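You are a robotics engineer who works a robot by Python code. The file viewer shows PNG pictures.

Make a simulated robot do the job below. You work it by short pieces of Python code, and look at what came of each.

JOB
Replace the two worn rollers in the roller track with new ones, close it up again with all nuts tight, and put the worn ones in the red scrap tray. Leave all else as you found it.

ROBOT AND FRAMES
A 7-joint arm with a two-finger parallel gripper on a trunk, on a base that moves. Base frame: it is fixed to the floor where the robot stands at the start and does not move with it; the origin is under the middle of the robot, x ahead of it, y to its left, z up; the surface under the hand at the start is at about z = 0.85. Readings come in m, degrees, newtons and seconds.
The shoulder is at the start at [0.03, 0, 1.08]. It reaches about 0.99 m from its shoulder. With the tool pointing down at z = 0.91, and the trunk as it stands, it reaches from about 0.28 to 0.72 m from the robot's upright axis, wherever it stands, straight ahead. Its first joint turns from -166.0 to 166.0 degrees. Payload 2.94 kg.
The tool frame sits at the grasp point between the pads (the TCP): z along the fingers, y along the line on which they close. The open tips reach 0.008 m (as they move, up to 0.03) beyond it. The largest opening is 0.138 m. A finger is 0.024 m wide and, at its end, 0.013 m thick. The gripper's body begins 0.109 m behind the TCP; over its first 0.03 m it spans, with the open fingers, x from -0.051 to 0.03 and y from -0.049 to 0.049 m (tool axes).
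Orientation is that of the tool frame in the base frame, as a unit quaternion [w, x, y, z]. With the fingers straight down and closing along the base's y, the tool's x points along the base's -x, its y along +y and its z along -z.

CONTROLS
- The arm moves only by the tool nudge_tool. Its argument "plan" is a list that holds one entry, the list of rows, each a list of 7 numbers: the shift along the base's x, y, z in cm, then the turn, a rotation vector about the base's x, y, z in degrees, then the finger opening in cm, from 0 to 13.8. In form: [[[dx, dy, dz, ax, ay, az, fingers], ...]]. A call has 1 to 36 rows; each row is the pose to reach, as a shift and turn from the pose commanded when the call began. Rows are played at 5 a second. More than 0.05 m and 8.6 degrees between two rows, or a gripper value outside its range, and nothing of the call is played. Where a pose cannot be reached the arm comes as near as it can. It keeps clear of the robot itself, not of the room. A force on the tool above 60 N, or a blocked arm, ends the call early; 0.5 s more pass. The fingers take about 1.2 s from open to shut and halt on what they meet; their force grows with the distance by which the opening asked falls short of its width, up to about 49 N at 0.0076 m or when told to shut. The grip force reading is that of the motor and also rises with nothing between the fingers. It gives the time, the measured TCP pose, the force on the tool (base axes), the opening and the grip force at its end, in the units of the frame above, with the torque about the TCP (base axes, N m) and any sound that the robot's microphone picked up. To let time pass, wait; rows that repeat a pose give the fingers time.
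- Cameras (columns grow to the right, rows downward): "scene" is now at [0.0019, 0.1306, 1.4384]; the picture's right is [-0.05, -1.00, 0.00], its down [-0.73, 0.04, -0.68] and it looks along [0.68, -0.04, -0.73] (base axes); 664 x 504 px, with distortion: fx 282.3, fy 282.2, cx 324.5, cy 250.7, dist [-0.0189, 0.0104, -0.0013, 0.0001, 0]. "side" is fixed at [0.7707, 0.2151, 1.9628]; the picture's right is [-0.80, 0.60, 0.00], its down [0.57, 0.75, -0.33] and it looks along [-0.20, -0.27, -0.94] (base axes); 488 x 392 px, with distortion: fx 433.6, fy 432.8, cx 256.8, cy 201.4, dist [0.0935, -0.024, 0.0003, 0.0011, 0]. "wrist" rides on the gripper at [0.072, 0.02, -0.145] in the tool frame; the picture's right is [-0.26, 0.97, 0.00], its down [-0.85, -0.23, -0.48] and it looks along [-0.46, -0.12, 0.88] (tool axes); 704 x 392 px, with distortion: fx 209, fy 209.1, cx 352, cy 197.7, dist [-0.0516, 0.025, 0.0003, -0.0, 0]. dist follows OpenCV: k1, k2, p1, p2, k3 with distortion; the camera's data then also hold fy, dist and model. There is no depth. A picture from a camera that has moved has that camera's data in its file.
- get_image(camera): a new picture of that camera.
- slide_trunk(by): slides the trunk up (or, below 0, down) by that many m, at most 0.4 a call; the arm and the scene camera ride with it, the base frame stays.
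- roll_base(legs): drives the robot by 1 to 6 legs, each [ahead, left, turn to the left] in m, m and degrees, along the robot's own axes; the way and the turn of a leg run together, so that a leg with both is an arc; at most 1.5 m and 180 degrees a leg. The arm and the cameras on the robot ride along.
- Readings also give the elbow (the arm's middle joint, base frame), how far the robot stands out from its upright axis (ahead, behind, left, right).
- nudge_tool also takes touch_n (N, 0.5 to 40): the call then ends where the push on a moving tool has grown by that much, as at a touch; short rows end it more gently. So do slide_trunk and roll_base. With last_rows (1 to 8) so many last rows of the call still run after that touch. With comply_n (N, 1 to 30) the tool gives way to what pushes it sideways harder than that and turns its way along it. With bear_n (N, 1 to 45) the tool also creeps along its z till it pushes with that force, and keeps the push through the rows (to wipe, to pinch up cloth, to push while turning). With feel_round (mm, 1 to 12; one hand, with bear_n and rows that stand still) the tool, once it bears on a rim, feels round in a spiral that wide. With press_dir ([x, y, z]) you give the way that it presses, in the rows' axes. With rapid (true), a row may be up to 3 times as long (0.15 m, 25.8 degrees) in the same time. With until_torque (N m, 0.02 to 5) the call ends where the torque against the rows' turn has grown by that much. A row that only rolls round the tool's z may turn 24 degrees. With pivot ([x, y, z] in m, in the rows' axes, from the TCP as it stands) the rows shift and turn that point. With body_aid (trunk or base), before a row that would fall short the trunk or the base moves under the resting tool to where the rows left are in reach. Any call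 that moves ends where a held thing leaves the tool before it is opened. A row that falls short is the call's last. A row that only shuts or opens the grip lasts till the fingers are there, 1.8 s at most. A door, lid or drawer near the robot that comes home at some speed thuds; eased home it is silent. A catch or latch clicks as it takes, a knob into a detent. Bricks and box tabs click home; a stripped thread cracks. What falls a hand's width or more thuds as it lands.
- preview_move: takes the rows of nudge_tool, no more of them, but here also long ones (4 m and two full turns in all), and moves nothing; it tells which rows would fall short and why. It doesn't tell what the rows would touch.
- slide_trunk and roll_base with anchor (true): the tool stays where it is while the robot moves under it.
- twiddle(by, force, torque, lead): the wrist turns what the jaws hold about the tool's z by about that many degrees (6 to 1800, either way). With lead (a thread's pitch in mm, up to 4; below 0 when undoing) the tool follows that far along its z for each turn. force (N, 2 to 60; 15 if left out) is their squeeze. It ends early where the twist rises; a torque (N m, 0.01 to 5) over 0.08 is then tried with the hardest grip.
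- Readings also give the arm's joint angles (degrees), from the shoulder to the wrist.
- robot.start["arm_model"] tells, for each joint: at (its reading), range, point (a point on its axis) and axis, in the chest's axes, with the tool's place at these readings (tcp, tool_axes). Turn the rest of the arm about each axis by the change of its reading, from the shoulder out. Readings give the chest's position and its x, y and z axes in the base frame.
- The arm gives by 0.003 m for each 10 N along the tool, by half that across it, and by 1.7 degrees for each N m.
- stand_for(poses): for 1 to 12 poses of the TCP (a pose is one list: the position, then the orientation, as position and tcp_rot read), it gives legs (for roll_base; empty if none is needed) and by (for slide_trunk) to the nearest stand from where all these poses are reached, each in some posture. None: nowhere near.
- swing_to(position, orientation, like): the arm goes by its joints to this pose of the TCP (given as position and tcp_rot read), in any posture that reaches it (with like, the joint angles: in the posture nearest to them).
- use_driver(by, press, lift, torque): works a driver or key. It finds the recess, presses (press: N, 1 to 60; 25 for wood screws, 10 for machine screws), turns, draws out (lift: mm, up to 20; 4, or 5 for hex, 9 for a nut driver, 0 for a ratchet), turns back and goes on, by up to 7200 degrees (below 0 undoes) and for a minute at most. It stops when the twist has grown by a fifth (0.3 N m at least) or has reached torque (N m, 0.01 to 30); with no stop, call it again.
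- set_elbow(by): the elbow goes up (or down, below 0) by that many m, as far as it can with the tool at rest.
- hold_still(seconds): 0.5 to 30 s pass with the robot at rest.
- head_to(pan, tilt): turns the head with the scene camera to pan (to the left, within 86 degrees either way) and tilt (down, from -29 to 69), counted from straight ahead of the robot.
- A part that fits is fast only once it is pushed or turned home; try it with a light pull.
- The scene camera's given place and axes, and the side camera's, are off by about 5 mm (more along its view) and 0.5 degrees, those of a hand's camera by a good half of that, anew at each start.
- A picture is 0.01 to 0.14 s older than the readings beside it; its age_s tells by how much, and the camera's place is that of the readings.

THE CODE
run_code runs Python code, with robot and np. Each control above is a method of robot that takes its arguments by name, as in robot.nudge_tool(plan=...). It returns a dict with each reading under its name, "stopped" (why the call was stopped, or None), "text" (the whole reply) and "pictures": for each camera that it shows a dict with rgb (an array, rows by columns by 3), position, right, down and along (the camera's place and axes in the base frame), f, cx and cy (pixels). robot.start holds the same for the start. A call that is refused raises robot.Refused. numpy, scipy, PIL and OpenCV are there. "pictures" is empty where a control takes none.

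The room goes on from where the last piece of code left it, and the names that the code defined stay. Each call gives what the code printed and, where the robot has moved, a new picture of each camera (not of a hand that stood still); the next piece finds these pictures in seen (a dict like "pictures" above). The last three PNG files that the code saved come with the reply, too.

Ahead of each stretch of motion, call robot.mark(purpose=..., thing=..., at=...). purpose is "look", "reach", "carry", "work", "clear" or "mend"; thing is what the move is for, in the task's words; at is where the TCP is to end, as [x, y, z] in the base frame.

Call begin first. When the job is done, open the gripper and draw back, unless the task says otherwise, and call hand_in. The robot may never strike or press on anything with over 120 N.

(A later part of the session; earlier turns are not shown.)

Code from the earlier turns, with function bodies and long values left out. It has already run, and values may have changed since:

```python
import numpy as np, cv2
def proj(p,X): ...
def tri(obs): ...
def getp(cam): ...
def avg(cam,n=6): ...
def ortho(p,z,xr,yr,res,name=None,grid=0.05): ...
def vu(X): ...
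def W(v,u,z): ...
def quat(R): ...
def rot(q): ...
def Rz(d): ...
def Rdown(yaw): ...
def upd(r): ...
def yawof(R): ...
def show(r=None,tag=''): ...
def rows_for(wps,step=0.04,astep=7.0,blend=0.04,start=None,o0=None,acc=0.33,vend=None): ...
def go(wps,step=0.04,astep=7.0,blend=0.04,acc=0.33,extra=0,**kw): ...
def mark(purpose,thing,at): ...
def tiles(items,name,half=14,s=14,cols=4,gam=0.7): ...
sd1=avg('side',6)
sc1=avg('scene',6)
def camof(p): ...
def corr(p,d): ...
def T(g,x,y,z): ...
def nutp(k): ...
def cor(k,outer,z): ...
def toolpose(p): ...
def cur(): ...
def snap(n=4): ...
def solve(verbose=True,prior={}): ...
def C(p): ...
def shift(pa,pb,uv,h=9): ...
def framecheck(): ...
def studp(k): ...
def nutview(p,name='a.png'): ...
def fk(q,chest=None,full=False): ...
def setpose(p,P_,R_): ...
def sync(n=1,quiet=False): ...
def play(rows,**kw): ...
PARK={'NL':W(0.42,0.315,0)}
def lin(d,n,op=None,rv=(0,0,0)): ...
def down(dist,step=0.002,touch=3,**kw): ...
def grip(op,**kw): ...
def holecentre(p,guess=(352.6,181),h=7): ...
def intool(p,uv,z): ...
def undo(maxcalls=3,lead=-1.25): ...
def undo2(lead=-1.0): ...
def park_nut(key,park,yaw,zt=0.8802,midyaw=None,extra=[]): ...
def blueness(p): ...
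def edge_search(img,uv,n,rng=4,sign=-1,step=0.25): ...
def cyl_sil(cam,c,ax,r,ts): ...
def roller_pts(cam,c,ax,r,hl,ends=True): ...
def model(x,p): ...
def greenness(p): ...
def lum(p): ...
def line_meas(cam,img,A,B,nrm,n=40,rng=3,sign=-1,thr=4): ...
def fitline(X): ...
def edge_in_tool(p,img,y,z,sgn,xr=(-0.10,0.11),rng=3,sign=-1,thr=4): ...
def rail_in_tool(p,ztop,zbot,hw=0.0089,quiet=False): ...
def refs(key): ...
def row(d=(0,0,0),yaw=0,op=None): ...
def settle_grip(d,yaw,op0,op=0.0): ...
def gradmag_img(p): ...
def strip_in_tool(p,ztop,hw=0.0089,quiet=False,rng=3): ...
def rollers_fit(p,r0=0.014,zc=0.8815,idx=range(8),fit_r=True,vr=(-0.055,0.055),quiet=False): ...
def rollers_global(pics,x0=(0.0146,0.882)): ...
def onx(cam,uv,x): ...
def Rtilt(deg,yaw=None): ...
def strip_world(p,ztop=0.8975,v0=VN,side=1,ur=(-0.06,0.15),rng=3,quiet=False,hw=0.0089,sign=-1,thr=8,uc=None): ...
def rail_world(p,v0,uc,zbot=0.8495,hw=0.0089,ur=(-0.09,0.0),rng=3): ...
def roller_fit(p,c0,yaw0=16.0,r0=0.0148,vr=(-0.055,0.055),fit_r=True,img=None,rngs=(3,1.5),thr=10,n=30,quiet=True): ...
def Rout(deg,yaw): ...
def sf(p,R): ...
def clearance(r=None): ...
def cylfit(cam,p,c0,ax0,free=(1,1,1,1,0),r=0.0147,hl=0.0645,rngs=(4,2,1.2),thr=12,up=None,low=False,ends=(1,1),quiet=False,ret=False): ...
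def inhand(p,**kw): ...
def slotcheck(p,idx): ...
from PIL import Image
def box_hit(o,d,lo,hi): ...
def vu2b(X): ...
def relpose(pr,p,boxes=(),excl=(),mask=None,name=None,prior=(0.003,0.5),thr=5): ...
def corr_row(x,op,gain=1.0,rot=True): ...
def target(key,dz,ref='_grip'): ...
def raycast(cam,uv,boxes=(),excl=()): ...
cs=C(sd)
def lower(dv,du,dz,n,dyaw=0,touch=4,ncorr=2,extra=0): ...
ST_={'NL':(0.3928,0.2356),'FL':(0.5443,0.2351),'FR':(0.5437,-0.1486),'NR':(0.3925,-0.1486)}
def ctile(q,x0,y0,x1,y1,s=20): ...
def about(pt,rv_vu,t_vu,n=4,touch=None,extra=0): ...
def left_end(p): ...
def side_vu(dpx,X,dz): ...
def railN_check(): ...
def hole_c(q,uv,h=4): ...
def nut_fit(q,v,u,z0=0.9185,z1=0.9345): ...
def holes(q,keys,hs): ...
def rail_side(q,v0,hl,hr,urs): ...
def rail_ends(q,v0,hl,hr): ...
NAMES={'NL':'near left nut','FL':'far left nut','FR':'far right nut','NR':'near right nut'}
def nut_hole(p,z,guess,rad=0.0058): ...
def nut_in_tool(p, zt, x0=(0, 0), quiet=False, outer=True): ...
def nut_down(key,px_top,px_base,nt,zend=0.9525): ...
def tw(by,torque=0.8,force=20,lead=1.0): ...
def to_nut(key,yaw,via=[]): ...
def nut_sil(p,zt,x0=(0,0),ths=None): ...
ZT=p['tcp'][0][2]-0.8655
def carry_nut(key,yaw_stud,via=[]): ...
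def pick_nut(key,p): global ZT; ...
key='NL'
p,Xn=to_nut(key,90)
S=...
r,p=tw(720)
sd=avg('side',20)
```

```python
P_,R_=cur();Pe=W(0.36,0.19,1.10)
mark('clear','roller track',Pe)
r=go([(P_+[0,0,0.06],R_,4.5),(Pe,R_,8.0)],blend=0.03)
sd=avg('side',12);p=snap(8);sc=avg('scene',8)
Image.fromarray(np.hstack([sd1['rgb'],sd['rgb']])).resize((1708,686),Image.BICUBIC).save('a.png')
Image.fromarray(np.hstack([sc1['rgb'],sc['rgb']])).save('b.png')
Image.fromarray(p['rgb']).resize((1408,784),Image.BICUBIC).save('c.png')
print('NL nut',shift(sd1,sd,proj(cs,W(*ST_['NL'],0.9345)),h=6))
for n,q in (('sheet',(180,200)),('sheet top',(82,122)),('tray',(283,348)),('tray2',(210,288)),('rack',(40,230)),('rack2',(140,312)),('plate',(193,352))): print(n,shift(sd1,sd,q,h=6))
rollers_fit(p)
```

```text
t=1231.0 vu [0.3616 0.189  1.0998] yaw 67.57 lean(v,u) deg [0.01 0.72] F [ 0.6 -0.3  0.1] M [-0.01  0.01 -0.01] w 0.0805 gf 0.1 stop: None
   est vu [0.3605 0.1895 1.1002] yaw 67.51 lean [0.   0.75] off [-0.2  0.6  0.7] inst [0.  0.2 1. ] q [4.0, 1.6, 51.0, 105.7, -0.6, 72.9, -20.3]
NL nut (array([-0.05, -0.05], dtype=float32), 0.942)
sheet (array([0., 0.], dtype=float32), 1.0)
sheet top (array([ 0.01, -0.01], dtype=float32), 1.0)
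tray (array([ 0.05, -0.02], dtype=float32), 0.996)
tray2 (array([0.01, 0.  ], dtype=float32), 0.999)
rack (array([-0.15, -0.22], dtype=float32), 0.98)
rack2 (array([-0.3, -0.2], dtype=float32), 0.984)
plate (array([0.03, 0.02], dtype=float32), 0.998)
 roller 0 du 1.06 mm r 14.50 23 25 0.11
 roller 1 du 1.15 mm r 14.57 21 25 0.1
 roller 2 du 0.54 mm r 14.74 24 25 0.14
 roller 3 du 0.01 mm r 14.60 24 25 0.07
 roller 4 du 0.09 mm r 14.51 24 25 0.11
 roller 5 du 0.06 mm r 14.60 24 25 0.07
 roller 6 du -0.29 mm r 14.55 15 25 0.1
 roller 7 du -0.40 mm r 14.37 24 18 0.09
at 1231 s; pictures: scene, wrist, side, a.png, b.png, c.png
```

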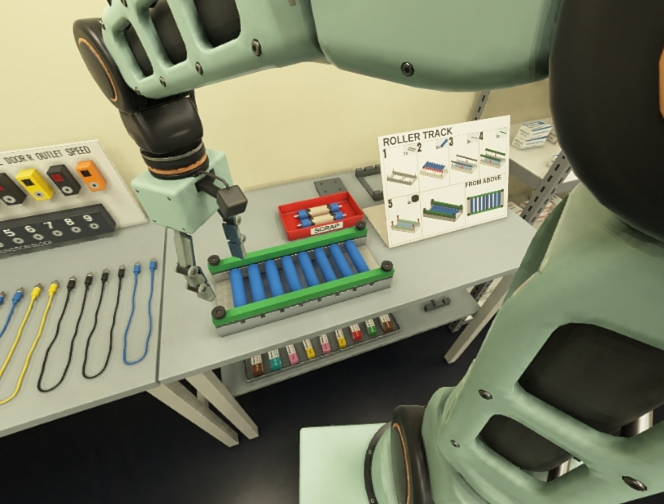

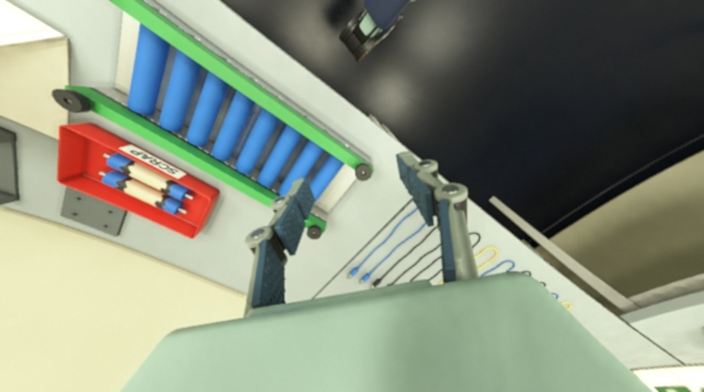

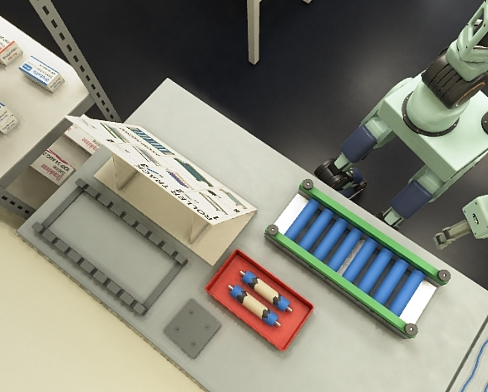

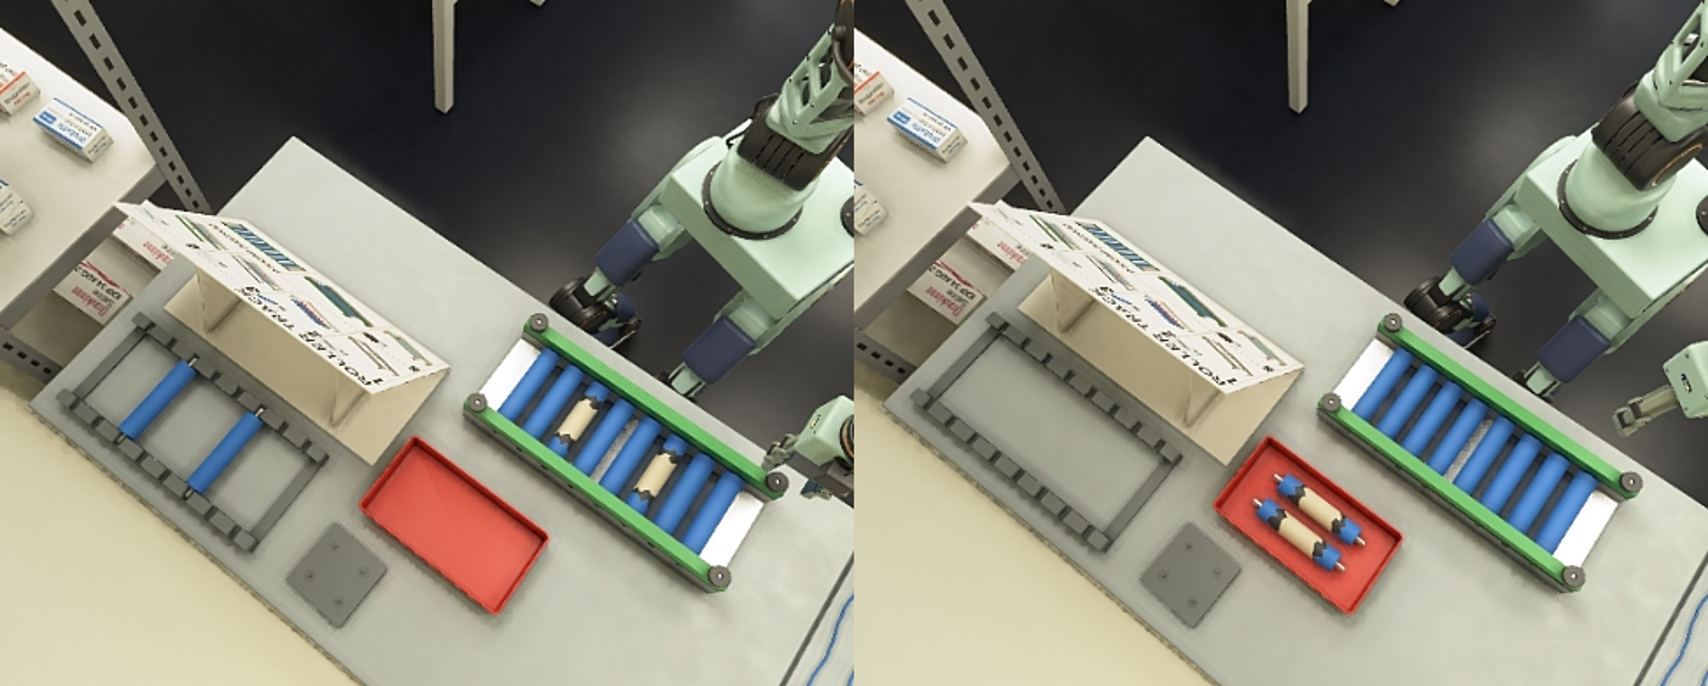

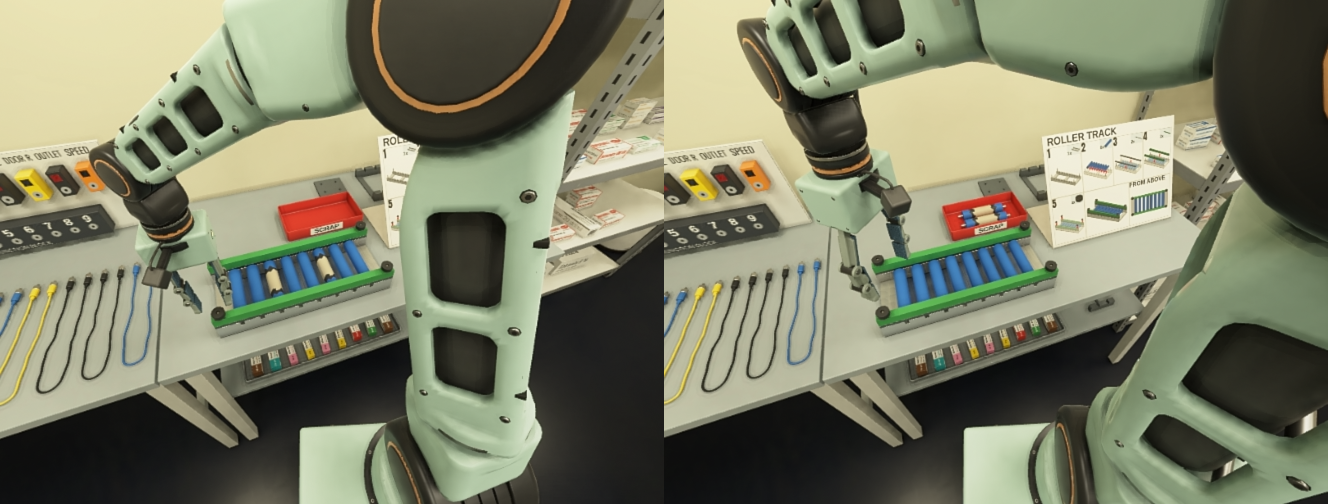

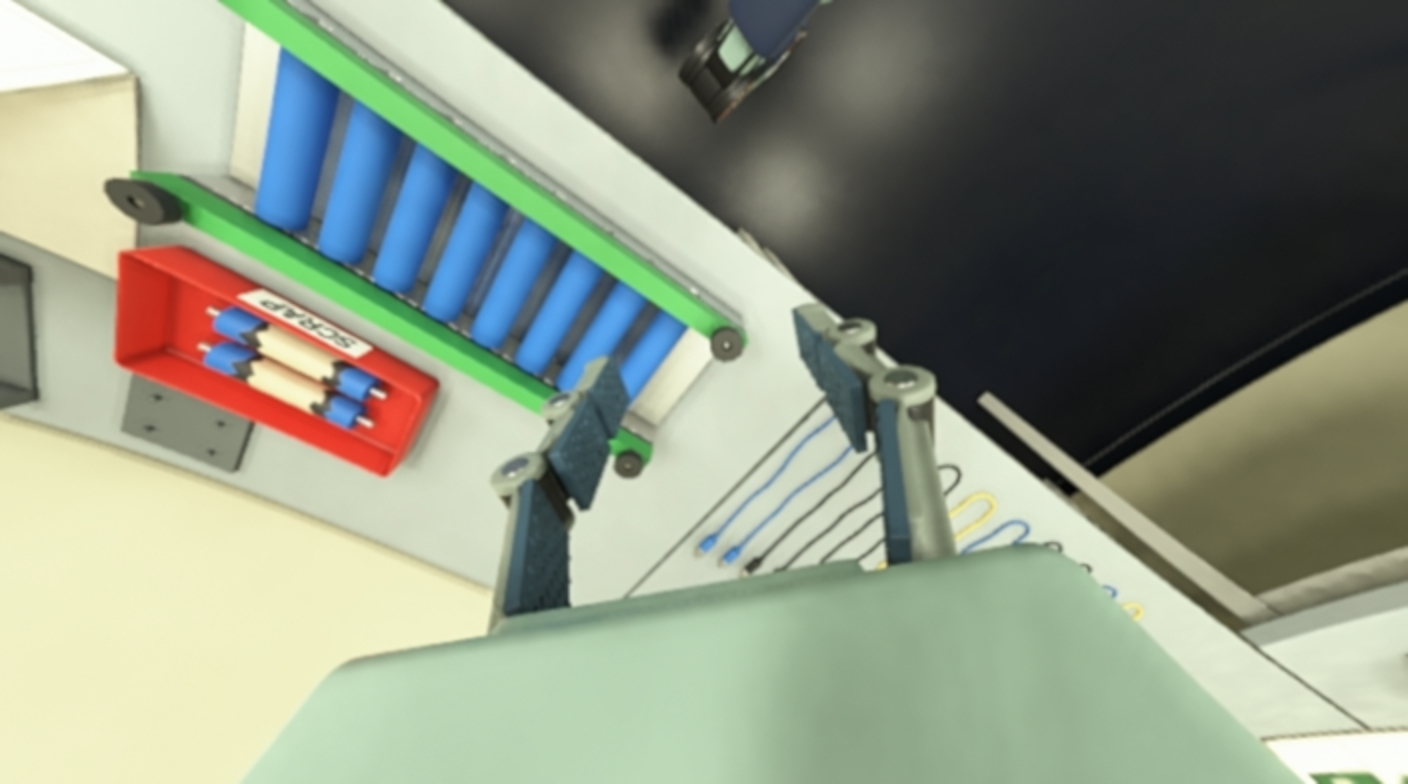

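Request:
hand_in()

```text
Handed in.
```

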